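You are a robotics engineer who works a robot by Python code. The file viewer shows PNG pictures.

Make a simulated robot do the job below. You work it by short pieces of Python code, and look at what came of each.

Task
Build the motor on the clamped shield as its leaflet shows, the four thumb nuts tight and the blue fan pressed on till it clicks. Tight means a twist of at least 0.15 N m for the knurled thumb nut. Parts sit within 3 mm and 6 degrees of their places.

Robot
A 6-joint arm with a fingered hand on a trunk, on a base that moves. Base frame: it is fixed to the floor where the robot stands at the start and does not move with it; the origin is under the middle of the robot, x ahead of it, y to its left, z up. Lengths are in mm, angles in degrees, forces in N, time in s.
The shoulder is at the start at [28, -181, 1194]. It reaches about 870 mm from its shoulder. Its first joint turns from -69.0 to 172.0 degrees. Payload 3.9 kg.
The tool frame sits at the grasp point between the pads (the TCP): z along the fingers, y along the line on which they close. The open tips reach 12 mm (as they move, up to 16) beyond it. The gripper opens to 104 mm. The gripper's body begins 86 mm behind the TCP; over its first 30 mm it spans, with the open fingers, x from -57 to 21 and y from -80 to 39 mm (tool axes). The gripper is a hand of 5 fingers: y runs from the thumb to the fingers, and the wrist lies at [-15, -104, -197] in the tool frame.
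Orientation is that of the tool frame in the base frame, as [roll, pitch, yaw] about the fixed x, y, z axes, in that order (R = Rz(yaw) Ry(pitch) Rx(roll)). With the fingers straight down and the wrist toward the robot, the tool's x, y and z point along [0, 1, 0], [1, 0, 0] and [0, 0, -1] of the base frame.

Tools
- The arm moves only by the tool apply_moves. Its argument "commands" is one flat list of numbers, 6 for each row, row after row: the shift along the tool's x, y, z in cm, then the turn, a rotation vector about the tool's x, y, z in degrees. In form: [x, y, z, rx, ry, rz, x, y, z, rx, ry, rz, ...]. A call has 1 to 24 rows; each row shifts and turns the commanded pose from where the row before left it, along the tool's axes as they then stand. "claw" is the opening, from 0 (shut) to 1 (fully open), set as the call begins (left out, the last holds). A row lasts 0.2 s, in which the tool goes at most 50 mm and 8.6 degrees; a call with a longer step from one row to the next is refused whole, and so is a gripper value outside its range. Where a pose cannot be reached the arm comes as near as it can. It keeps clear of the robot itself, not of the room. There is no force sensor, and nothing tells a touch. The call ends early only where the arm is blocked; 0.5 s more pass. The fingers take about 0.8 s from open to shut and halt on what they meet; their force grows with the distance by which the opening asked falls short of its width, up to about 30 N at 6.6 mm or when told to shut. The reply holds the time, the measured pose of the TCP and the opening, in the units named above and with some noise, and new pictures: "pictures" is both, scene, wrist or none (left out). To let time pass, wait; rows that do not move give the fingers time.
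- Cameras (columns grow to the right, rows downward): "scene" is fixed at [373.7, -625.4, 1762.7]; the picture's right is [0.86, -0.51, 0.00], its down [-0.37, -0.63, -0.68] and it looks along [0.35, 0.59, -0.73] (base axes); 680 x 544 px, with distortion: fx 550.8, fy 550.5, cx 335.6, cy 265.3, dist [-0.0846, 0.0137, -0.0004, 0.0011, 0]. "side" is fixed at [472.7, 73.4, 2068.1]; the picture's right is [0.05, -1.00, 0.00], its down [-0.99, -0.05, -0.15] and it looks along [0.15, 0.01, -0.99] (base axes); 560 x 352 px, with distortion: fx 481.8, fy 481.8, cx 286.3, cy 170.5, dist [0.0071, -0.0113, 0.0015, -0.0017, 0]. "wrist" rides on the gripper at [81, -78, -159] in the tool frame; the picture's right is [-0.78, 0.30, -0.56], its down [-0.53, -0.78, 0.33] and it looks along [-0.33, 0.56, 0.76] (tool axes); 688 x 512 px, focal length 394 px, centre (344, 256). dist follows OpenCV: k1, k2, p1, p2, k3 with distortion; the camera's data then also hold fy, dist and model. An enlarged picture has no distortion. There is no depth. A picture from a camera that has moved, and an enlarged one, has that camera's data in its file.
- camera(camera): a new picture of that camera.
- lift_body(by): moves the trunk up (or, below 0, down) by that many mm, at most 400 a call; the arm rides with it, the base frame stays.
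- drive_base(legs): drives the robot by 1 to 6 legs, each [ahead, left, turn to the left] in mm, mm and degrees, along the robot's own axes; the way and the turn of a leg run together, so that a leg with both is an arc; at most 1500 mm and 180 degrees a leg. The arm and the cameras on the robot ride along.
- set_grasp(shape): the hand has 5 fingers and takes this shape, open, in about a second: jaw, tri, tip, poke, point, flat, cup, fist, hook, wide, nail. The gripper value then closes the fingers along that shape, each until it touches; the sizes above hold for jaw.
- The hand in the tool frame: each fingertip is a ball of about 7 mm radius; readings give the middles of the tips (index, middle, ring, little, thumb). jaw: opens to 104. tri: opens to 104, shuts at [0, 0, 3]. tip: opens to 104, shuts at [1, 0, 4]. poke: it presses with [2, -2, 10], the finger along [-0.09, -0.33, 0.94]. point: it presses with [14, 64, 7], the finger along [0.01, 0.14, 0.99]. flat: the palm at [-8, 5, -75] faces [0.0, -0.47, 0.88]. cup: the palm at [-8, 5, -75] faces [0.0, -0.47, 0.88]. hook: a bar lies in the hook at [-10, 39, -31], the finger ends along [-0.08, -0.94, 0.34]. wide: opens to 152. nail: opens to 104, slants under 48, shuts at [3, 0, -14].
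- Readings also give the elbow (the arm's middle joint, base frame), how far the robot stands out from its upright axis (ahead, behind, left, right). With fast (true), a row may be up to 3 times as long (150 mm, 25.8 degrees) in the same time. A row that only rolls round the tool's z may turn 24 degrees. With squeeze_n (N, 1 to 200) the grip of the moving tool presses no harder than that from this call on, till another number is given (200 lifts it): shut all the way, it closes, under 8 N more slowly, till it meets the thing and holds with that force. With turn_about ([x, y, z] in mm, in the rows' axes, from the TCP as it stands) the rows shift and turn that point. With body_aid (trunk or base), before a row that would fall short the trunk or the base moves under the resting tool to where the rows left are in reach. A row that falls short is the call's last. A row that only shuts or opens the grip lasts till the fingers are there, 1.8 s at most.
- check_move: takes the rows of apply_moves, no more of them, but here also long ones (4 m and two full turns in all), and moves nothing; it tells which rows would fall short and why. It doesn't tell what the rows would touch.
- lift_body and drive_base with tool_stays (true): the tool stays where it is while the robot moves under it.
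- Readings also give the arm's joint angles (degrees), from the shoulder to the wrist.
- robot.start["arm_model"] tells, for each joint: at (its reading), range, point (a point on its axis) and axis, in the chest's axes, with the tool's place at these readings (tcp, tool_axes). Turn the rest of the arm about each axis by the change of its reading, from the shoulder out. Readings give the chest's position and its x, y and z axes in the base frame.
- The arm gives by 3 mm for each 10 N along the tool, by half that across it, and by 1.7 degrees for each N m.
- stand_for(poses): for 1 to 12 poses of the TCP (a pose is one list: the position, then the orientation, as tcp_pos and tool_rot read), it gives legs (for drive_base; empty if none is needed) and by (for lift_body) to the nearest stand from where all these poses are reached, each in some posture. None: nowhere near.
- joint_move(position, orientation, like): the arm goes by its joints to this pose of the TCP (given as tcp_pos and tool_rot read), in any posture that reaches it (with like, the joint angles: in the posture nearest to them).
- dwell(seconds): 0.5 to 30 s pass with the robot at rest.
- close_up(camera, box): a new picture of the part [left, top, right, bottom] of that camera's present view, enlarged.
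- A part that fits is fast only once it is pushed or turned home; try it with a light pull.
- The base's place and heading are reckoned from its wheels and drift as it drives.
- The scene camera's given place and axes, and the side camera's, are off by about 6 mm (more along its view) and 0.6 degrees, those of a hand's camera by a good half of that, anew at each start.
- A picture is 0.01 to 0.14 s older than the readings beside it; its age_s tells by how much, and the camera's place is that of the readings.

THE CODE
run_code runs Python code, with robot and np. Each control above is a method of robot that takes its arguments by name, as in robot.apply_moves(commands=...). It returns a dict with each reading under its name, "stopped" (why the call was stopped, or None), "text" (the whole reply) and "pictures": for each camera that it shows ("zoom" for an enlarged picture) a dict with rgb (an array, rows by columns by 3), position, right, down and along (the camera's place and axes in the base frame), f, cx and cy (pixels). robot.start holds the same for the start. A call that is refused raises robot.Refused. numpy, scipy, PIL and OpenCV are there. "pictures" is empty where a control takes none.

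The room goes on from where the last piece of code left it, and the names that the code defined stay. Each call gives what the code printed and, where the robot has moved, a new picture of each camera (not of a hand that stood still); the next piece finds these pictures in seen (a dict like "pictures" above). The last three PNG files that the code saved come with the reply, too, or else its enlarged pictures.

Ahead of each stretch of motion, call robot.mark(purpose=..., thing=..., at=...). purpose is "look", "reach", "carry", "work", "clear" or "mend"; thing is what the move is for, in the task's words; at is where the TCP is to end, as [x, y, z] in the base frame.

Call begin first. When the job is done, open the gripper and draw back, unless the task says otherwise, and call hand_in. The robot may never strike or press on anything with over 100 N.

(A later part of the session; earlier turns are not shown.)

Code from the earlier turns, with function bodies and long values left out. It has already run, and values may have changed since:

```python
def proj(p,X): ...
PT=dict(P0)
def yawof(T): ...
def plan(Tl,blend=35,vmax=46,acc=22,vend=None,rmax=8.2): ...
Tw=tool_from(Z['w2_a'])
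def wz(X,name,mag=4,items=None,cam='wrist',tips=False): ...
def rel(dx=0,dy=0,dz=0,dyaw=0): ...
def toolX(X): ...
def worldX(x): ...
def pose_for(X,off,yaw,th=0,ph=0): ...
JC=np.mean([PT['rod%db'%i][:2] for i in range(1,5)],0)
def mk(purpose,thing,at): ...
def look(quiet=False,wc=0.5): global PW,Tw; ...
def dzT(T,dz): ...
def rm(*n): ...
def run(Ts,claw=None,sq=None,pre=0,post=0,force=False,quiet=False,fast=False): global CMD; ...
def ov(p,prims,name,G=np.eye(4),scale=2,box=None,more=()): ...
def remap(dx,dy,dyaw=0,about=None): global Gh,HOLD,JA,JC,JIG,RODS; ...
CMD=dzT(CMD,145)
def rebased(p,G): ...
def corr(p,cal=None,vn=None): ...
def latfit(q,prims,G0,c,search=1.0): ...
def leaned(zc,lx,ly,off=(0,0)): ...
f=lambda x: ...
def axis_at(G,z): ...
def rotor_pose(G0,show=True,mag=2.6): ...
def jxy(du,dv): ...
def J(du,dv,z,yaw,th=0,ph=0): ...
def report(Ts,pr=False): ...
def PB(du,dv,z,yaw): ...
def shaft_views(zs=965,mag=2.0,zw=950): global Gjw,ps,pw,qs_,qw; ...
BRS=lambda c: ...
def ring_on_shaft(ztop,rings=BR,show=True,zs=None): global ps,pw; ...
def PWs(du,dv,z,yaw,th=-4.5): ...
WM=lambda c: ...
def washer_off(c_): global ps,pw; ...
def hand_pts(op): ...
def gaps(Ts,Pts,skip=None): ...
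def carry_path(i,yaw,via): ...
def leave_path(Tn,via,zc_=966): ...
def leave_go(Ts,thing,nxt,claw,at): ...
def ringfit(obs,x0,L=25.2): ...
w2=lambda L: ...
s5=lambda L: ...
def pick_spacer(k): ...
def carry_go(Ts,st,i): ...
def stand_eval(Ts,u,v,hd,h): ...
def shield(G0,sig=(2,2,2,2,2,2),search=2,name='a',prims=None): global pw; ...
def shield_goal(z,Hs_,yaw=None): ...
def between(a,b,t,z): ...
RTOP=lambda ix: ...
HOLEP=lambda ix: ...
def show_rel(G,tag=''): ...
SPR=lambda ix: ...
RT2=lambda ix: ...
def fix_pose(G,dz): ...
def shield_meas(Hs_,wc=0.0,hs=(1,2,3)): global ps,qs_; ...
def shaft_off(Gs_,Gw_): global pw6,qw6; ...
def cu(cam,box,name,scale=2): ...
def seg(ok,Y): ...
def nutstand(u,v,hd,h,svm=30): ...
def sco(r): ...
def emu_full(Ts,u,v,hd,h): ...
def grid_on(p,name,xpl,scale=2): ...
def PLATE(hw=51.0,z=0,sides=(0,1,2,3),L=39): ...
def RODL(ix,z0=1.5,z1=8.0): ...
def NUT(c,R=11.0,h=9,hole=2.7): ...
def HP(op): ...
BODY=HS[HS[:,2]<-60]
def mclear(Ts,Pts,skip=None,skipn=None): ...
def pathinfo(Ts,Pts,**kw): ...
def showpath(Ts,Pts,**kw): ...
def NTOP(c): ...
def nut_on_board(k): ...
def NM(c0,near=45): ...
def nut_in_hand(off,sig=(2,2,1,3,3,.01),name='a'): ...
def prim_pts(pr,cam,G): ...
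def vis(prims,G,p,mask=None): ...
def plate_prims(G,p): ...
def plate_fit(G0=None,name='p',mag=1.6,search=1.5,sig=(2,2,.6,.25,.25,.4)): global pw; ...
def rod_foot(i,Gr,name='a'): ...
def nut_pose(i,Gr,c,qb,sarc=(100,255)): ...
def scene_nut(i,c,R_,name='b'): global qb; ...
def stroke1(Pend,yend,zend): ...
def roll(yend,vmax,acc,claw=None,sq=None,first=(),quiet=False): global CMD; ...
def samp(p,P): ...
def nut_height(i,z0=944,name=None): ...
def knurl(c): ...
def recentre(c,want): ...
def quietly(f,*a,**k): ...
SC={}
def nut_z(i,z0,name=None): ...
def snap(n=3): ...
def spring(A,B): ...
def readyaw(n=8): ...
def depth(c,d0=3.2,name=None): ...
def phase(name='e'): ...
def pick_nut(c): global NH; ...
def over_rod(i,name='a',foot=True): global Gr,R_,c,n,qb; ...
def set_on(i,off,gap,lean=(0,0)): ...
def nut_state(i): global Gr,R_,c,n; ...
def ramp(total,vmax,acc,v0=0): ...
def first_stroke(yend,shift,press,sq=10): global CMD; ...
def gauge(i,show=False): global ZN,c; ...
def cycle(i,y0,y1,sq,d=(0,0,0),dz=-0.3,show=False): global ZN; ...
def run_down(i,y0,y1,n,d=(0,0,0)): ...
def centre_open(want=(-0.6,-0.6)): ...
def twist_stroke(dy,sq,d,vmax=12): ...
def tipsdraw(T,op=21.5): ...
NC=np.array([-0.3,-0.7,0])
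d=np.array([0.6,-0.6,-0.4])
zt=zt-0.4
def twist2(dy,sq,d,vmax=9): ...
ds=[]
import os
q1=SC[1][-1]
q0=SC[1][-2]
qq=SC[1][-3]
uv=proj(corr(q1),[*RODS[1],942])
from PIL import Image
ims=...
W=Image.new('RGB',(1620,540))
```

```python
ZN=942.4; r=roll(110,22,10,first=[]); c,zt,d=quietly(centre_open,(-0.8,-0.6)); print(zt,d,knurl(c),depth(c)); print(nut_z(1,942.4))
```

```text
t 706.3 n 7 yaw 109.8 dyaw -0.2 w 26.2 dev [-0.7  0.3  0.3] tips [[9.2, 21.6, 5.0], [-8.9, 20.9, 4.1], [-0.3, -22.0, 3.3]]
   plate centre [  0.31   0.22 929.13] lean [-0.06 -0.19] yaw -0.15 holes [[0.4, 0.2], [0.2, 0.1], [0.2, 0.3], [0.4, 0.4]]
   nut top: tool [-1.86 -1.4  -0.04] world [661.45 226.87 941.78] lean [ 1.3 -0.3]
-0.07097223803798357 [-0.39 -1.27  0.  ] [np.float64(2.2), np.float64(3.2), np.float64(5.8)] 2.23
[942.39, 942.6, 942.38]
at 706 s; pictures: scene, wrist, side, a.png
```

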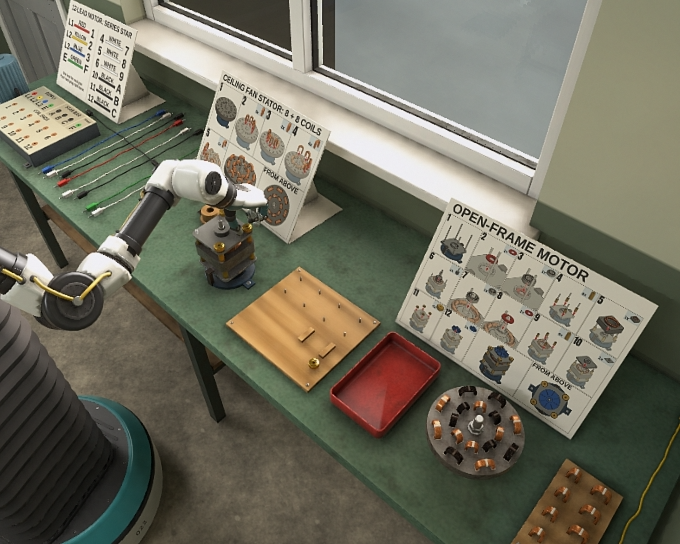

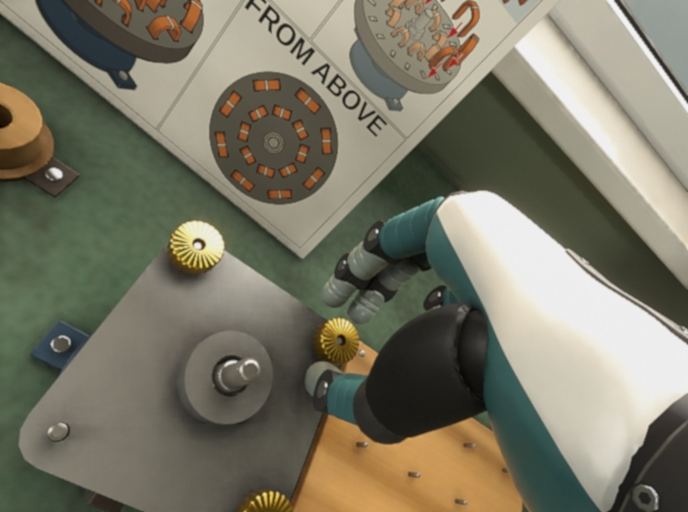

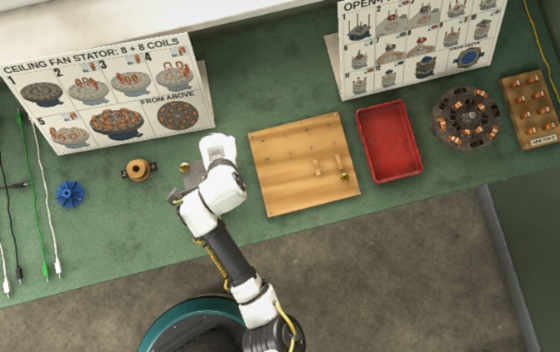

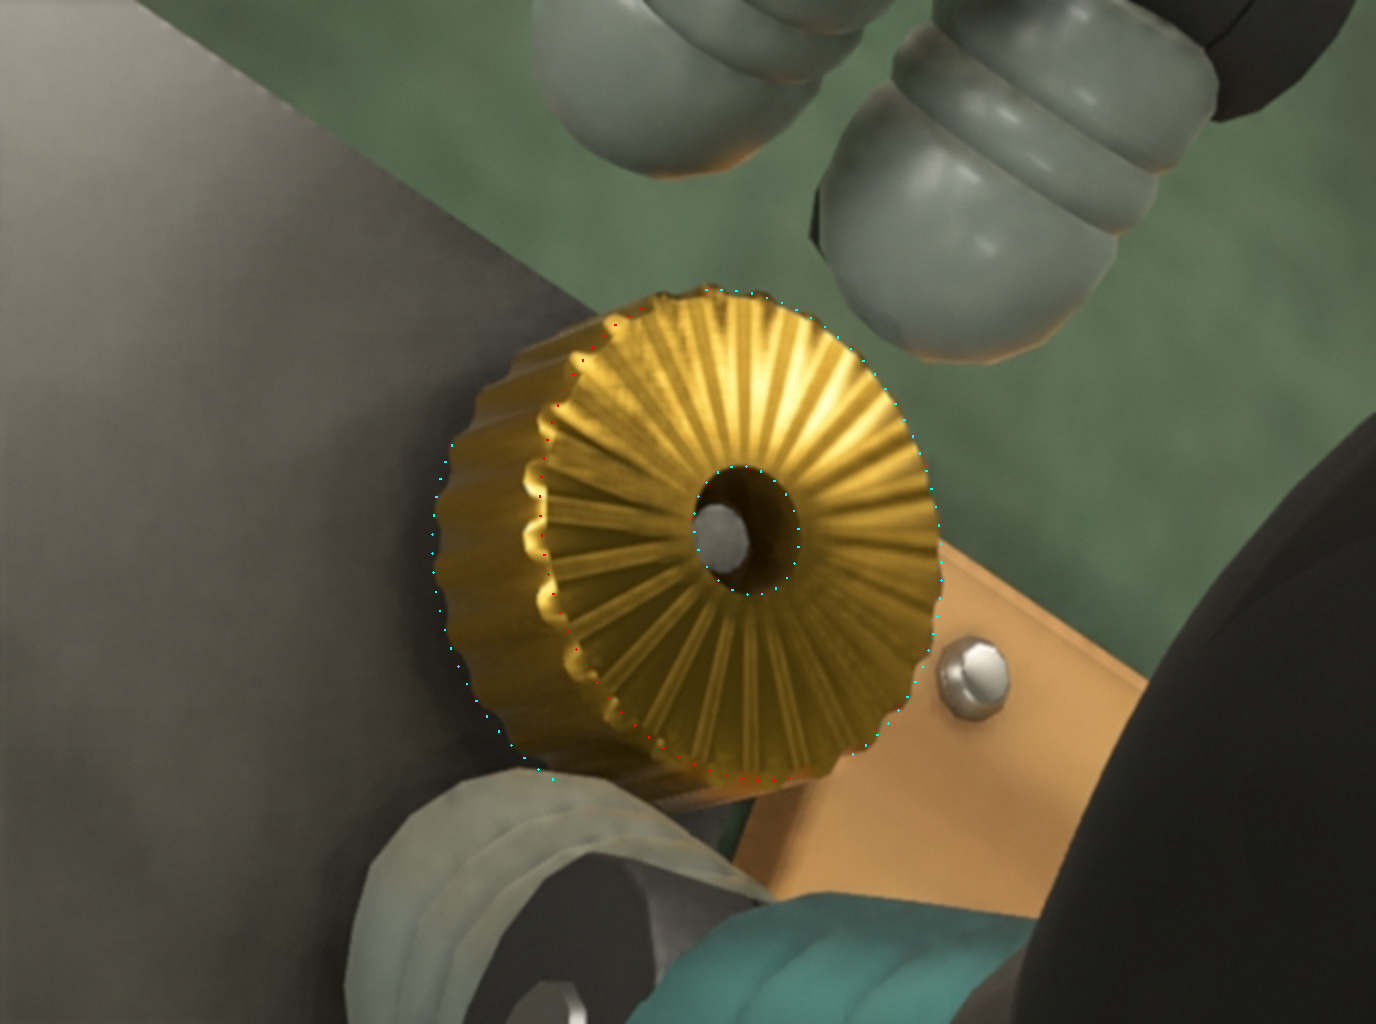

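```python
d=np.array([-0.4,-0.7,-0.7]); zt=zt-0.7
x,k,c=quietly(twist2,52.5,27,d,10); print(nut_z(1,942.4))
```

```text
t 708.5 n 9 yaw 57.3 dyaw -0.2 w 9.4 dev [-1.9  1.4  0.2] tips [[11.7, 9.9, 3.0], [-8.5, 13.0, 3.5], [-4.1, -13.5, 1.6]]
   nut top: tool [-0.58  1.   -0.66] world [662.25 227.38 941.12] lean [ 0.  -1.4]
   loaded knurl [2.4, 3.3, 3.7]
t 709.9 n 1 yaw 57.3 dyaw -0.2 w 26.7 dev [0.1 0.6 0.5] tips [[8.4, 20.5, 3.3], [-9.2, 20.9, 3.9], [0.3, -21.7, 2.9]]
   spring [ 1.53 -0.47  0.24 -0.07  0.07 -0.05] sd [0.01 0.01 0.05 0.01 0.01 0.  ] n 128 on plate 57 mad 0.088 -> twist 0.027 Nm
   nut top: tool [-0.56 -0.83 -1.3 ] world [662.17 227.78 941.86] lean [ 0.1 -1.1]
   knurl [2.5, 3.0, 3.2] depth 2.11 rot [ 0.18  0.12 -0.28]
[944.62, 942.55, 941.28]
at 710 s; pictures: scene, wrist, side, a.png, e.png
```

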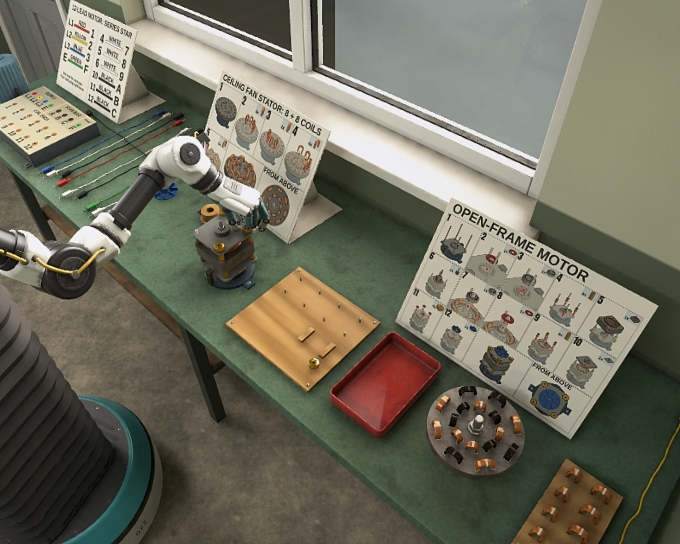

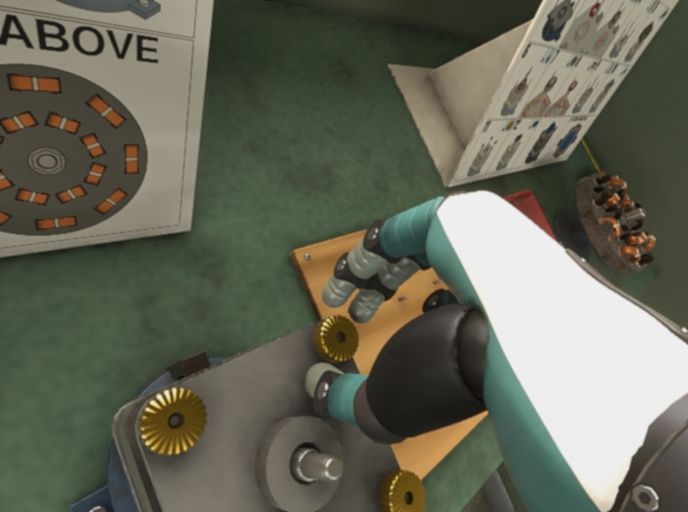

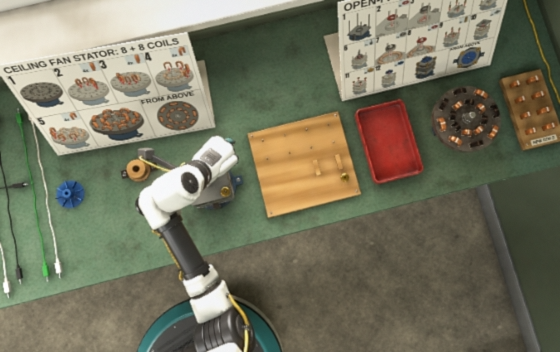

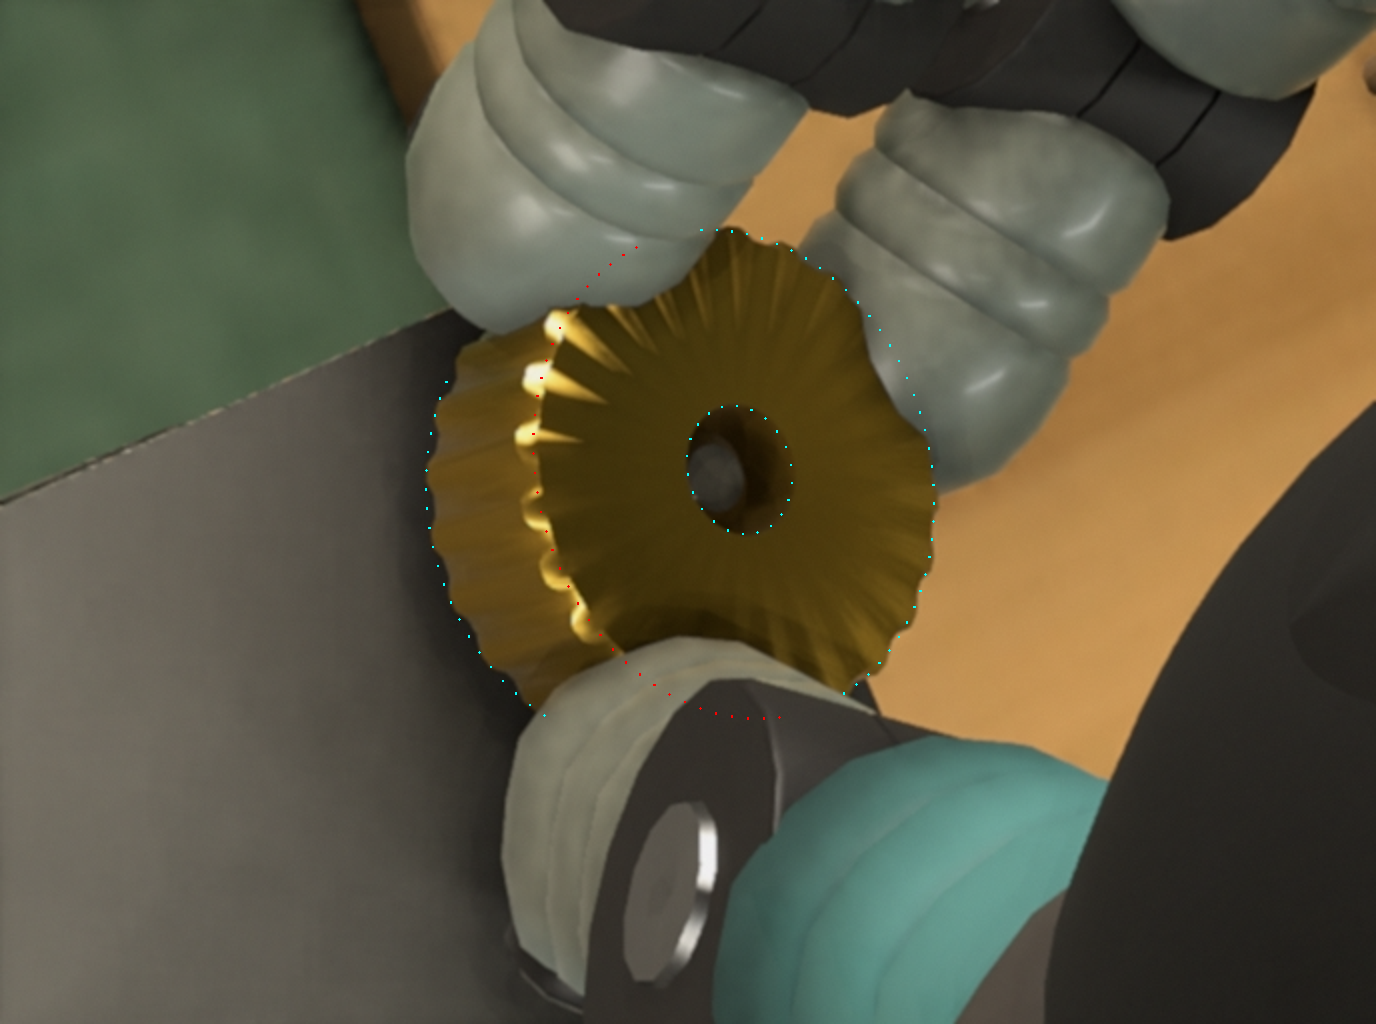

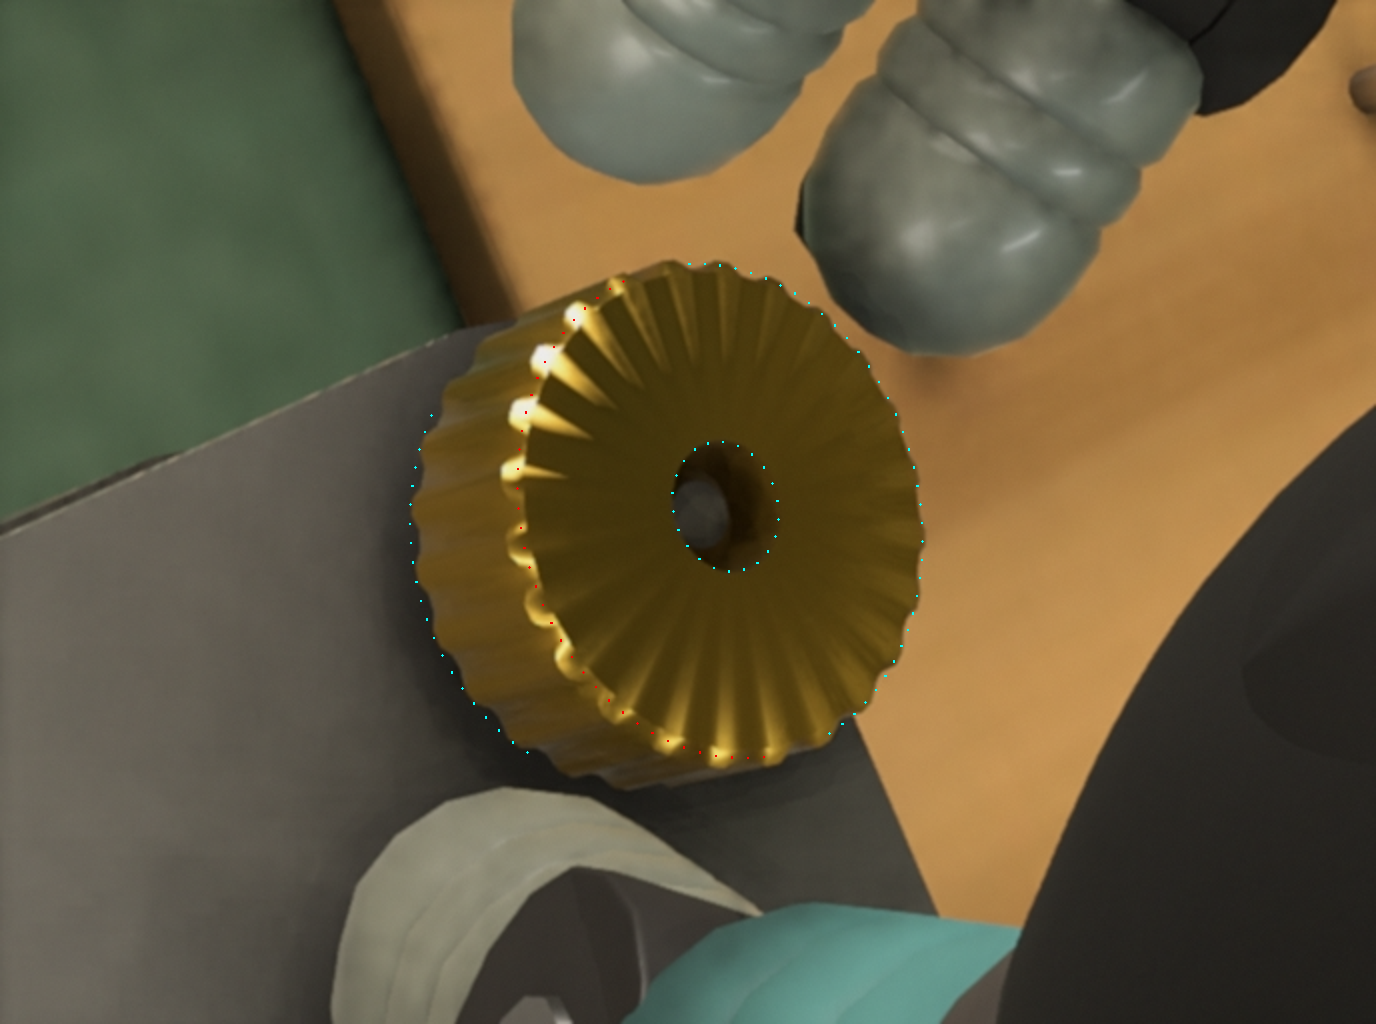

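```python
LOG=[]
def step(dy,sq=None,d=(0,0,0),close=False,name='a'):
    first=[d,(0,0,0)] if close else []
    if close: r=roll(yawof(CMD)-dy,12,12,claw=0,sq=sq,first=first)
    else:
        r=roll(yawof(CMD)-dy,12,12,sq=sq)
    look(True,wc=0); c,n=nut_in_hand([NC[0],NC[1],zt],sig=(2,2,.2,2,2,.01),name=name); k=[float(x) for x in knurl(c)]; t=toolX(c); F=np.array(r['fingertips'])[[0,1,4]]
    an=np.degrees(np.arctan2(F[:,1]-t[1],F[:,0]-t[0])); LOG.append((round(yawof(CMD),1),k,depth(c),an.round().tolist(),t.round(1).tolist())); print('   STEP',LOG[-1]); return c
zt=-1.1
c=quietly(step,12,27,(0.3,0.2,0.2),True)
for _ in range(2): c=quietly(step,12)
```

```text
t 711.8 n 4 yaw 45.2 dyaw -0.3 w 11.8 dev [-1.   3.1 -1. ] tips [[8.7, 11.7, 3.0], [-12.5, 12.9, 4.1], [-2.2, -14.3, 1.9]]
   nut top: tool [-2.17  1.   -1.08] world [662.06 227.42 941.07] lean [ 0.1 -1.4]
   STEP (np.float64(45.5), [14.8, 2.8, 2.6], 2.04, [45.0, 131.0, -90.0], [-2.2, 1.0, -1.1])
t 712.7 n 2 yaw 33.3 dyaw -0.2 w 10.4 dev [-0.1  2.8 -0.1] tips [[8.6, 11.0, 3.2], [-13.2, 13.1, 4.7], [-5.1, -14.7, 2.0]]
   nut top: tool [-2.84  1.06 -1.11] world [661.75 227.61 941.01] lean [ 0.4 -1.2]
   STEP (np.float64(33.5), [12.4, 0.5, 0.3], 2.12, [41.0, 131.0, -98.0], [-2.8, 1.1, -1.1])
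t 713.5 n 2 yaw 21.6 dyaw 0.1 w 10.3 dev [1.6 3.4 1.2] tips [[7.8, 12.7, 3.8], [-12.6, 11.4, 2.6], [-5.0, -13.2, 2.1]]
   nut top: tool [-1.75  0.92 -1.06] world [662.88 228.5  942.22] lean [-0.  -1.1]
   STEP (np.float64(21.5), [6.7, 10.1, 9.6], 2.14, [51.0, 136.0, -103.0], [-1.7, 0.9, -1.1])
at 713 s; pictures: scene, wrist, side, a.png
```

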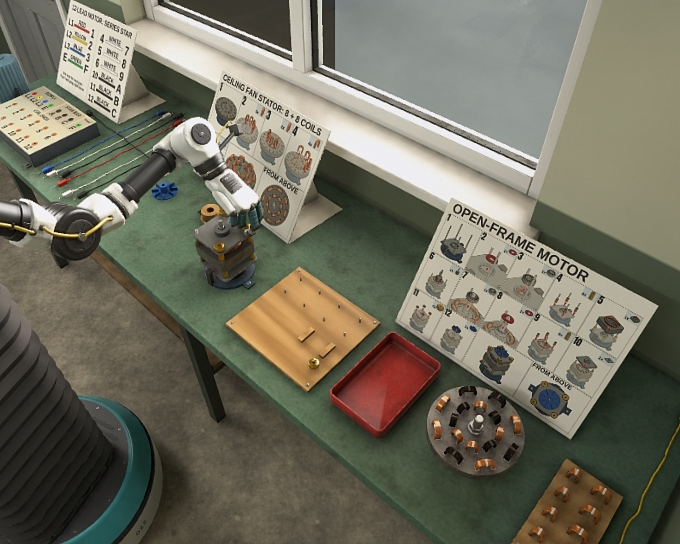

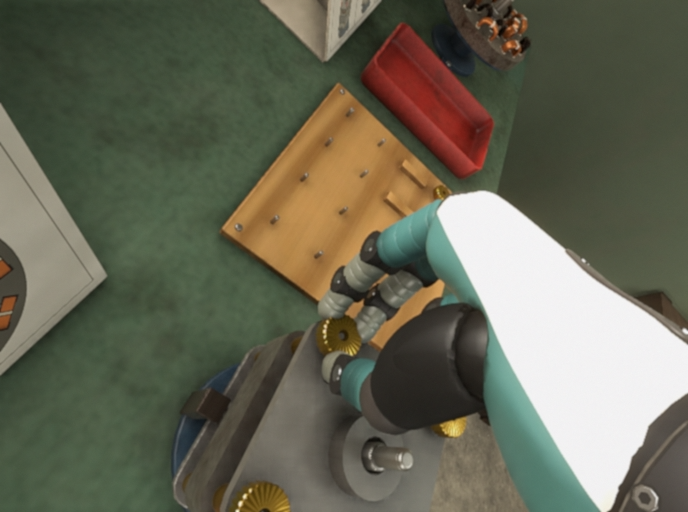

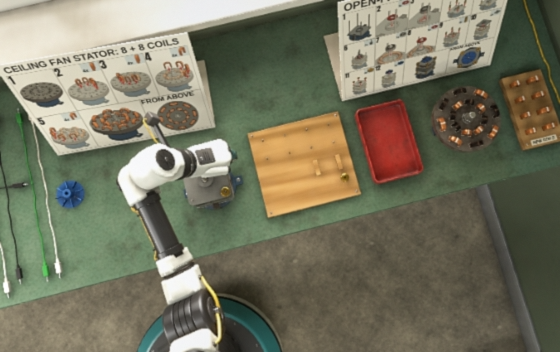

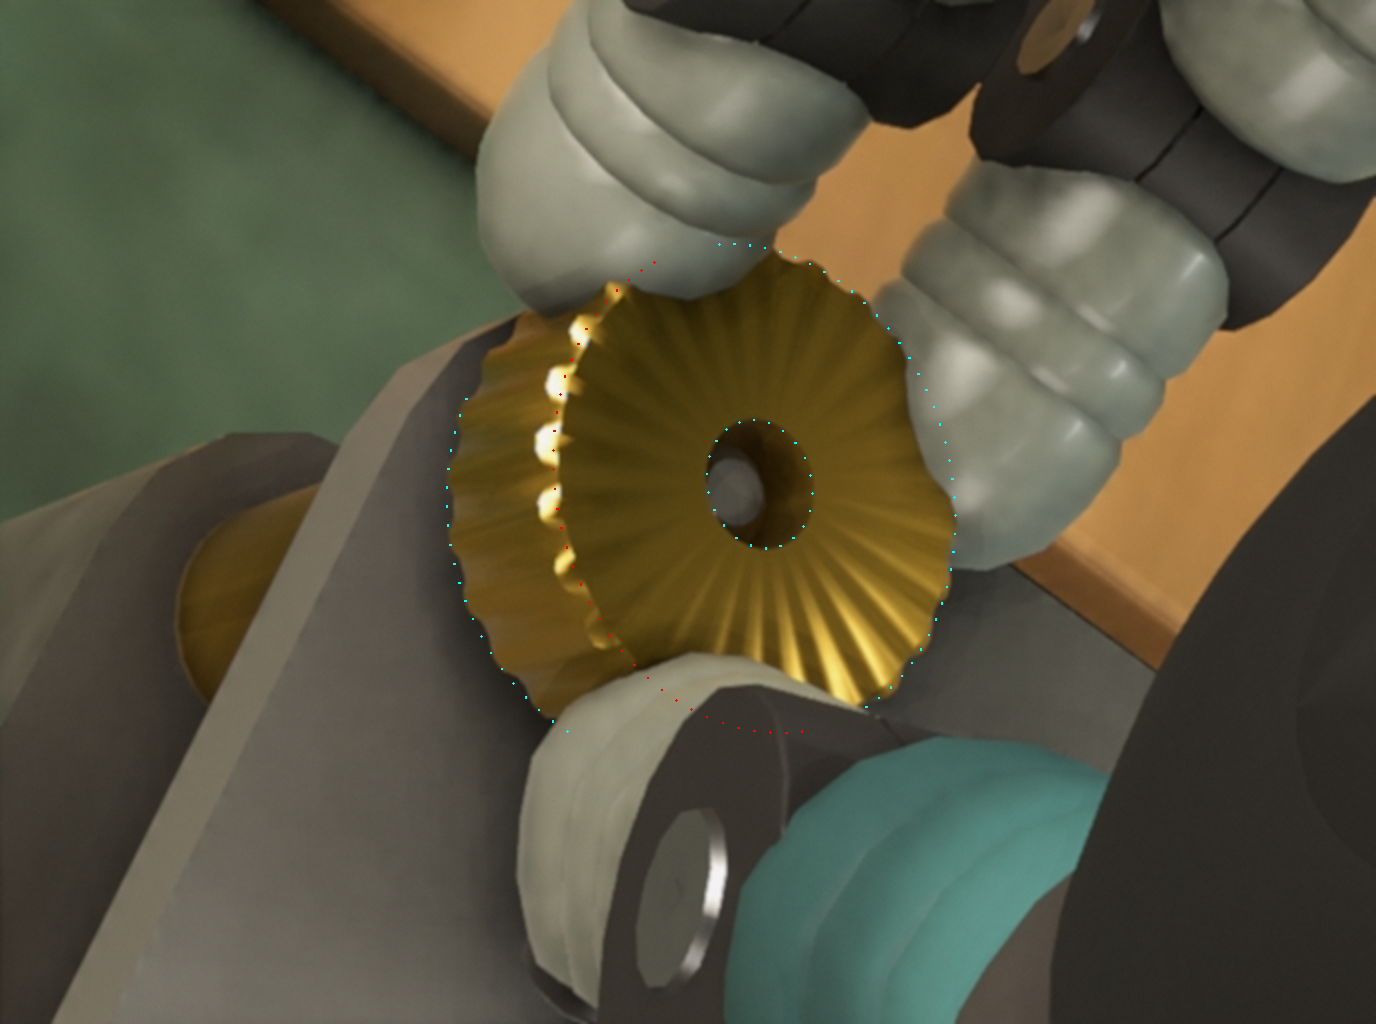

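```python
for _ in range(2): c=quietly(step,12)
```

```text
t 714.3 n 2 yaw 9.6 dyaw 0.1 w 10.5 dev [ 1.6  2.1 -0.3] tips [[7.3, 13.1, 4.2], [-12.2, 11.8, 4.3], [-4.7, -13.5, 2.3]]
   nut top: tool [-1.87  0.67 -1.05] world [662.71 228.51 941.82] lean [-1.  -1.4]
   STEP (np.float64(9.5), [7.0, 13.7, 12.7], 2.13, [54.0, 133.0, -101.0], [-1.9, 0.7, -1.0])
t 715.1 n 2 yaw -2.3 dyaw 0.2 w 9.8 dev [-1.7  1.3 -0.9] tips [[8.1, 13.9, 4.3], [-10.0, 10.6, 3.4], [-4.7, -13.5, 2.3]]
   nut top: tool [ 1.58 -0.15 -1.02] world [662.38 228.63 940.8 ] lean [-1.1  0.1]
   STEP (np.float64(-2.5), [12.7, 13.5, 12.4], 2.12, [65.0, 137.0, -115.0], [1.6, -0.1, -1.0])
at 715 s; pictures: scene, wrist, side, a.png
```

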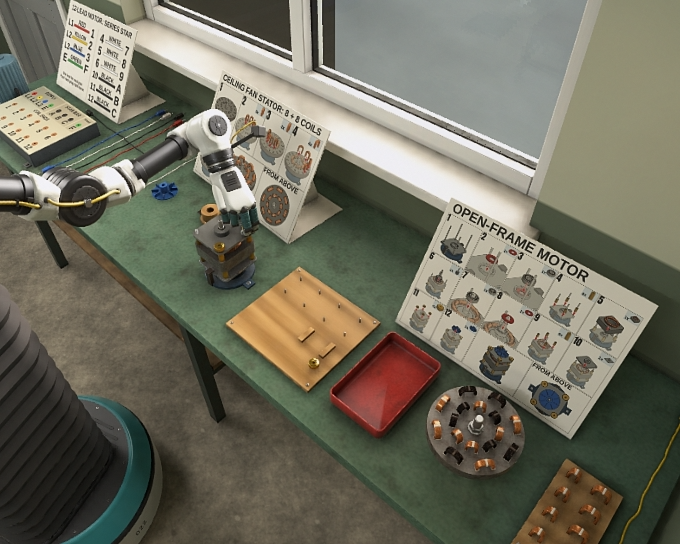

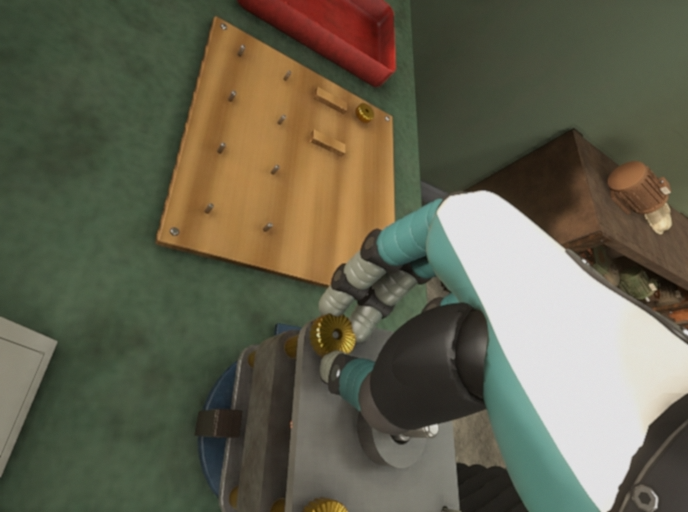

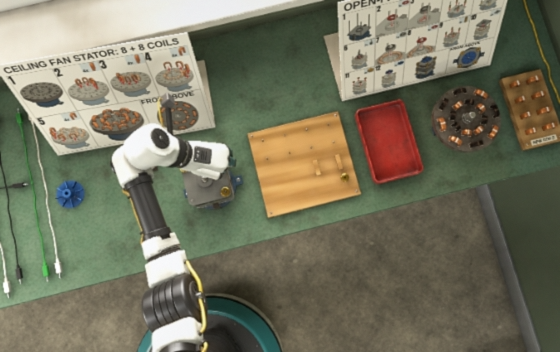

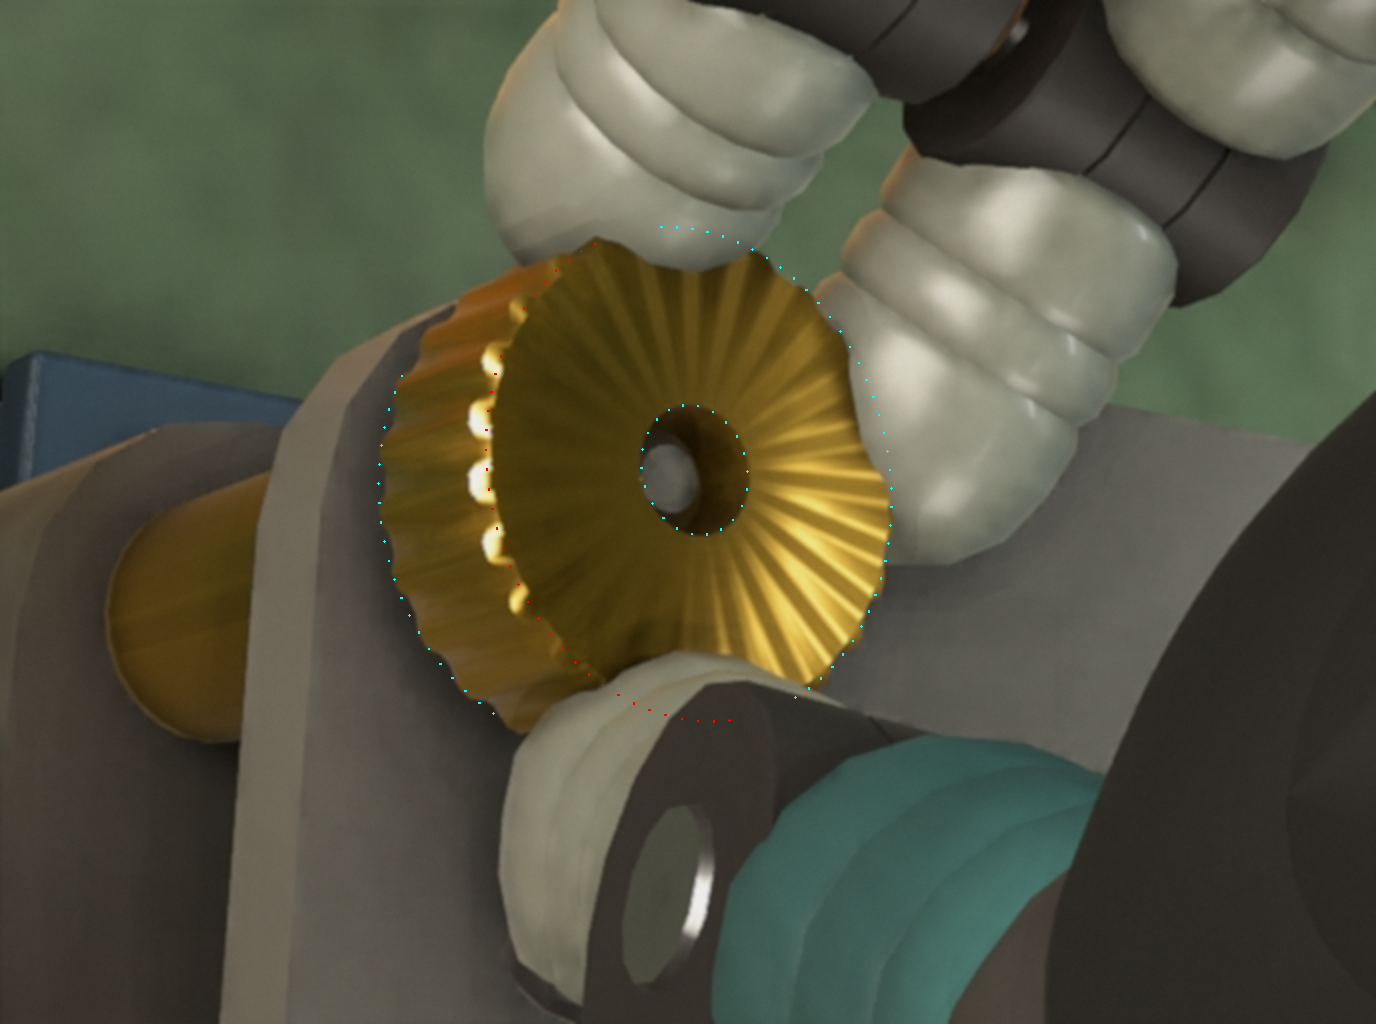

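```python
A_=snap(); r=roll(yawof(CMD),9,6,claw=0.26,first=[(0,0,0)]); B_=snap(); x=spring(A_,B_); k,dd,c=quietly(phase); print(nut_z(1,942.4))
```

```text
t 716.4 n 1 yaw -2.8 dyaw -0.3 w 30.3 dev [0.6 0.4 0.8] tips [[8.0, 21.3, 3.5], [-8.7, 21.0, 4.0], [-1.3, -22.3, 2.0]]
   spring [ 2.38 -0.22  0.61  0.41 -0.07 -0.7 ] sd [0.18 0.1  0.19 0.03 0.07 0.02] n 209 on plate 18 mad 0.252 -> twist 0.413 Nm
   nut top: tool [-0.42 -0.45 -1.07] world [662.94 227.23 942.18] lean [-1.1 -0.6]
   knurl [13.7, 14.6, 14.4] depth 2.27 rot [ 0.4   0.21 -0.34]
[942.48, 943.34, 941.12]
at 716 s; pictures: scene, wrist, side, e.png
```

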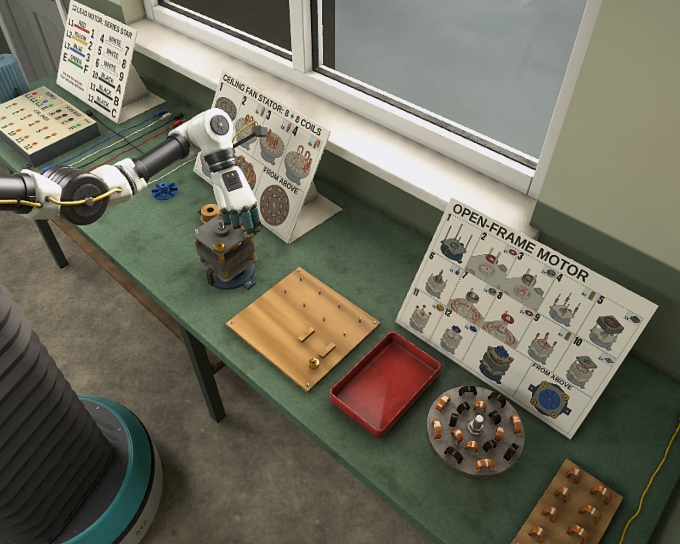

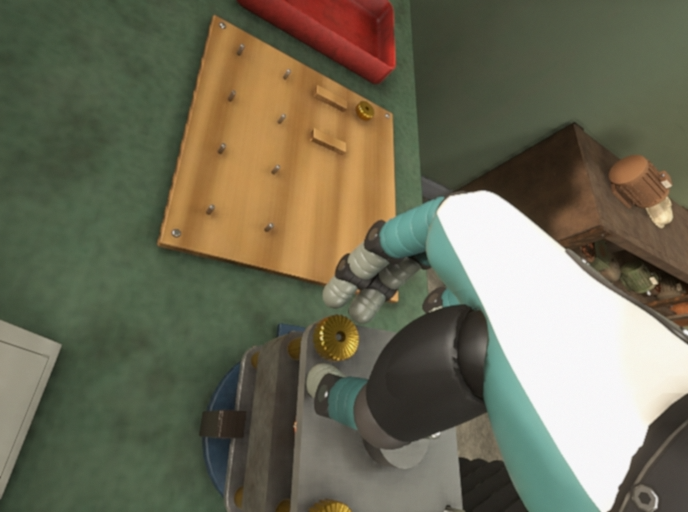

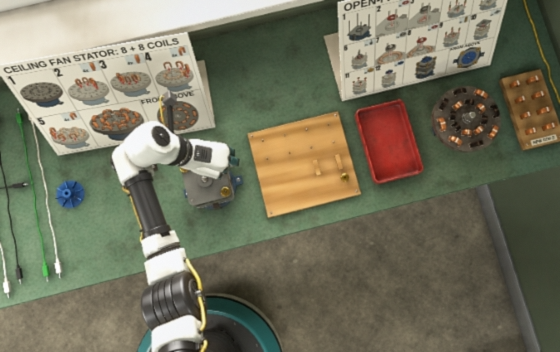

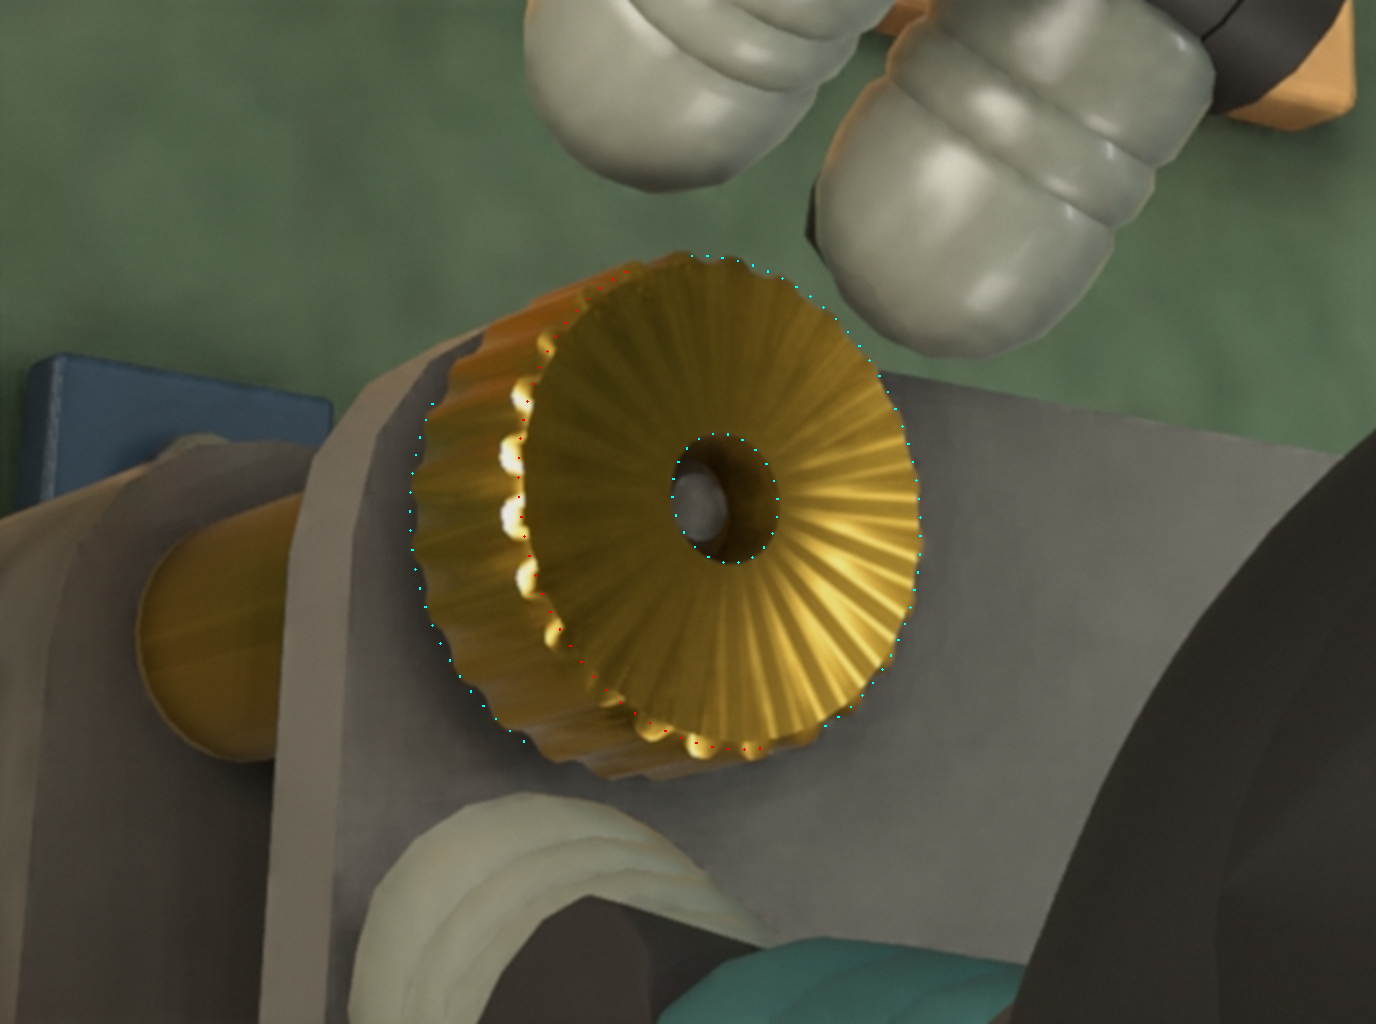

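```python
DONE=[2,0,1]; N=PT['nut4'].copy()
Th=pose_for(N+[0,0,19],[-0.6,-0.4,-0.3],48)
Ts=plan([CMD,rel(0,0,30),J(20,-130,962,12),J(-50,-310,885,44),dzT(Th,12),Th],blend=[14,50,40,8],vmax=42,acc=16,vend=8)
showpath(Ts,np.r_[HP(21),BODY])
```

```text
{'n': 13, 'm': 7.0, 'sv': 54.0, 'q2': 14.0, 'step': 9.0, 'c': [5.0, 16.0, 20.0, 48.0, 77.0, 95.0, 92.0, 80.0, 55.0, 39.0, 26.0, 16.0, 11.0]}
    [(42, -40, 951, -3), (39, -52, 969, -1), (30, -91, 966, 6), (19, -129, 959, 12), (6, -165, 947, 18), (-7, -199, 932, 24), (-20, -234, 918, 30), (-34, -268, 903, 37), (-46, -299, 889, 42), (-55, -321, 874, 45), (-61, -334, 859, 47), (-63, -339, 848, 48), (-63, -339, 843, 48)]
at 716 s; pictures: none, as the robot has not moved
```

```python
mk('reach','thumb nut',N)
r=run(Ts); look(); c=nut_on_board(4); print(c-worldX([-0.6,-0.4,-0.3]))
# where the open tips will come down
p=wz(N,'b',3); Rw=Tw[:3,:3]; M=[('circ',np.r_[(c+Rw@np.array([x+0.6,y+0.4,0]))[:2],818],7.0) for x,y in ((9,21),(-9,21),(0,-22))]; ov(p,M,'b')
print([nut_z(k,942.5) for k in (0,1,2)]); rm('a')
```

```text
t 720.1 n 13 pos [647.2, -89.3, 842.0] rot [-179.8, -0.1, 47.6] w 30.3 dev [-2.8 -0.  -0.5] m 7 sv 54
   read-cmd [-4.   0.  -0.6] rot [ 0.21  0.08 -0.36]
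   fit [-0.09  0.18 -0.06  0.07 -0.01 -0.  ] sd [0.06 0.14 0.19 0.19 0.2  0.01] pts 50 / 106 mad 0.162
   nut [649.22 -89.28 823.78] vs map [-0.09  0.18 -0.06]
[  1.88   0.17 -18.76]
[[942.59, 942.88, 942.48], [942.47, 942.59, 942.34], [942.6, 942.58, 942.27]]
at 720 s; pictures: scene, wrist, side, b.png
```

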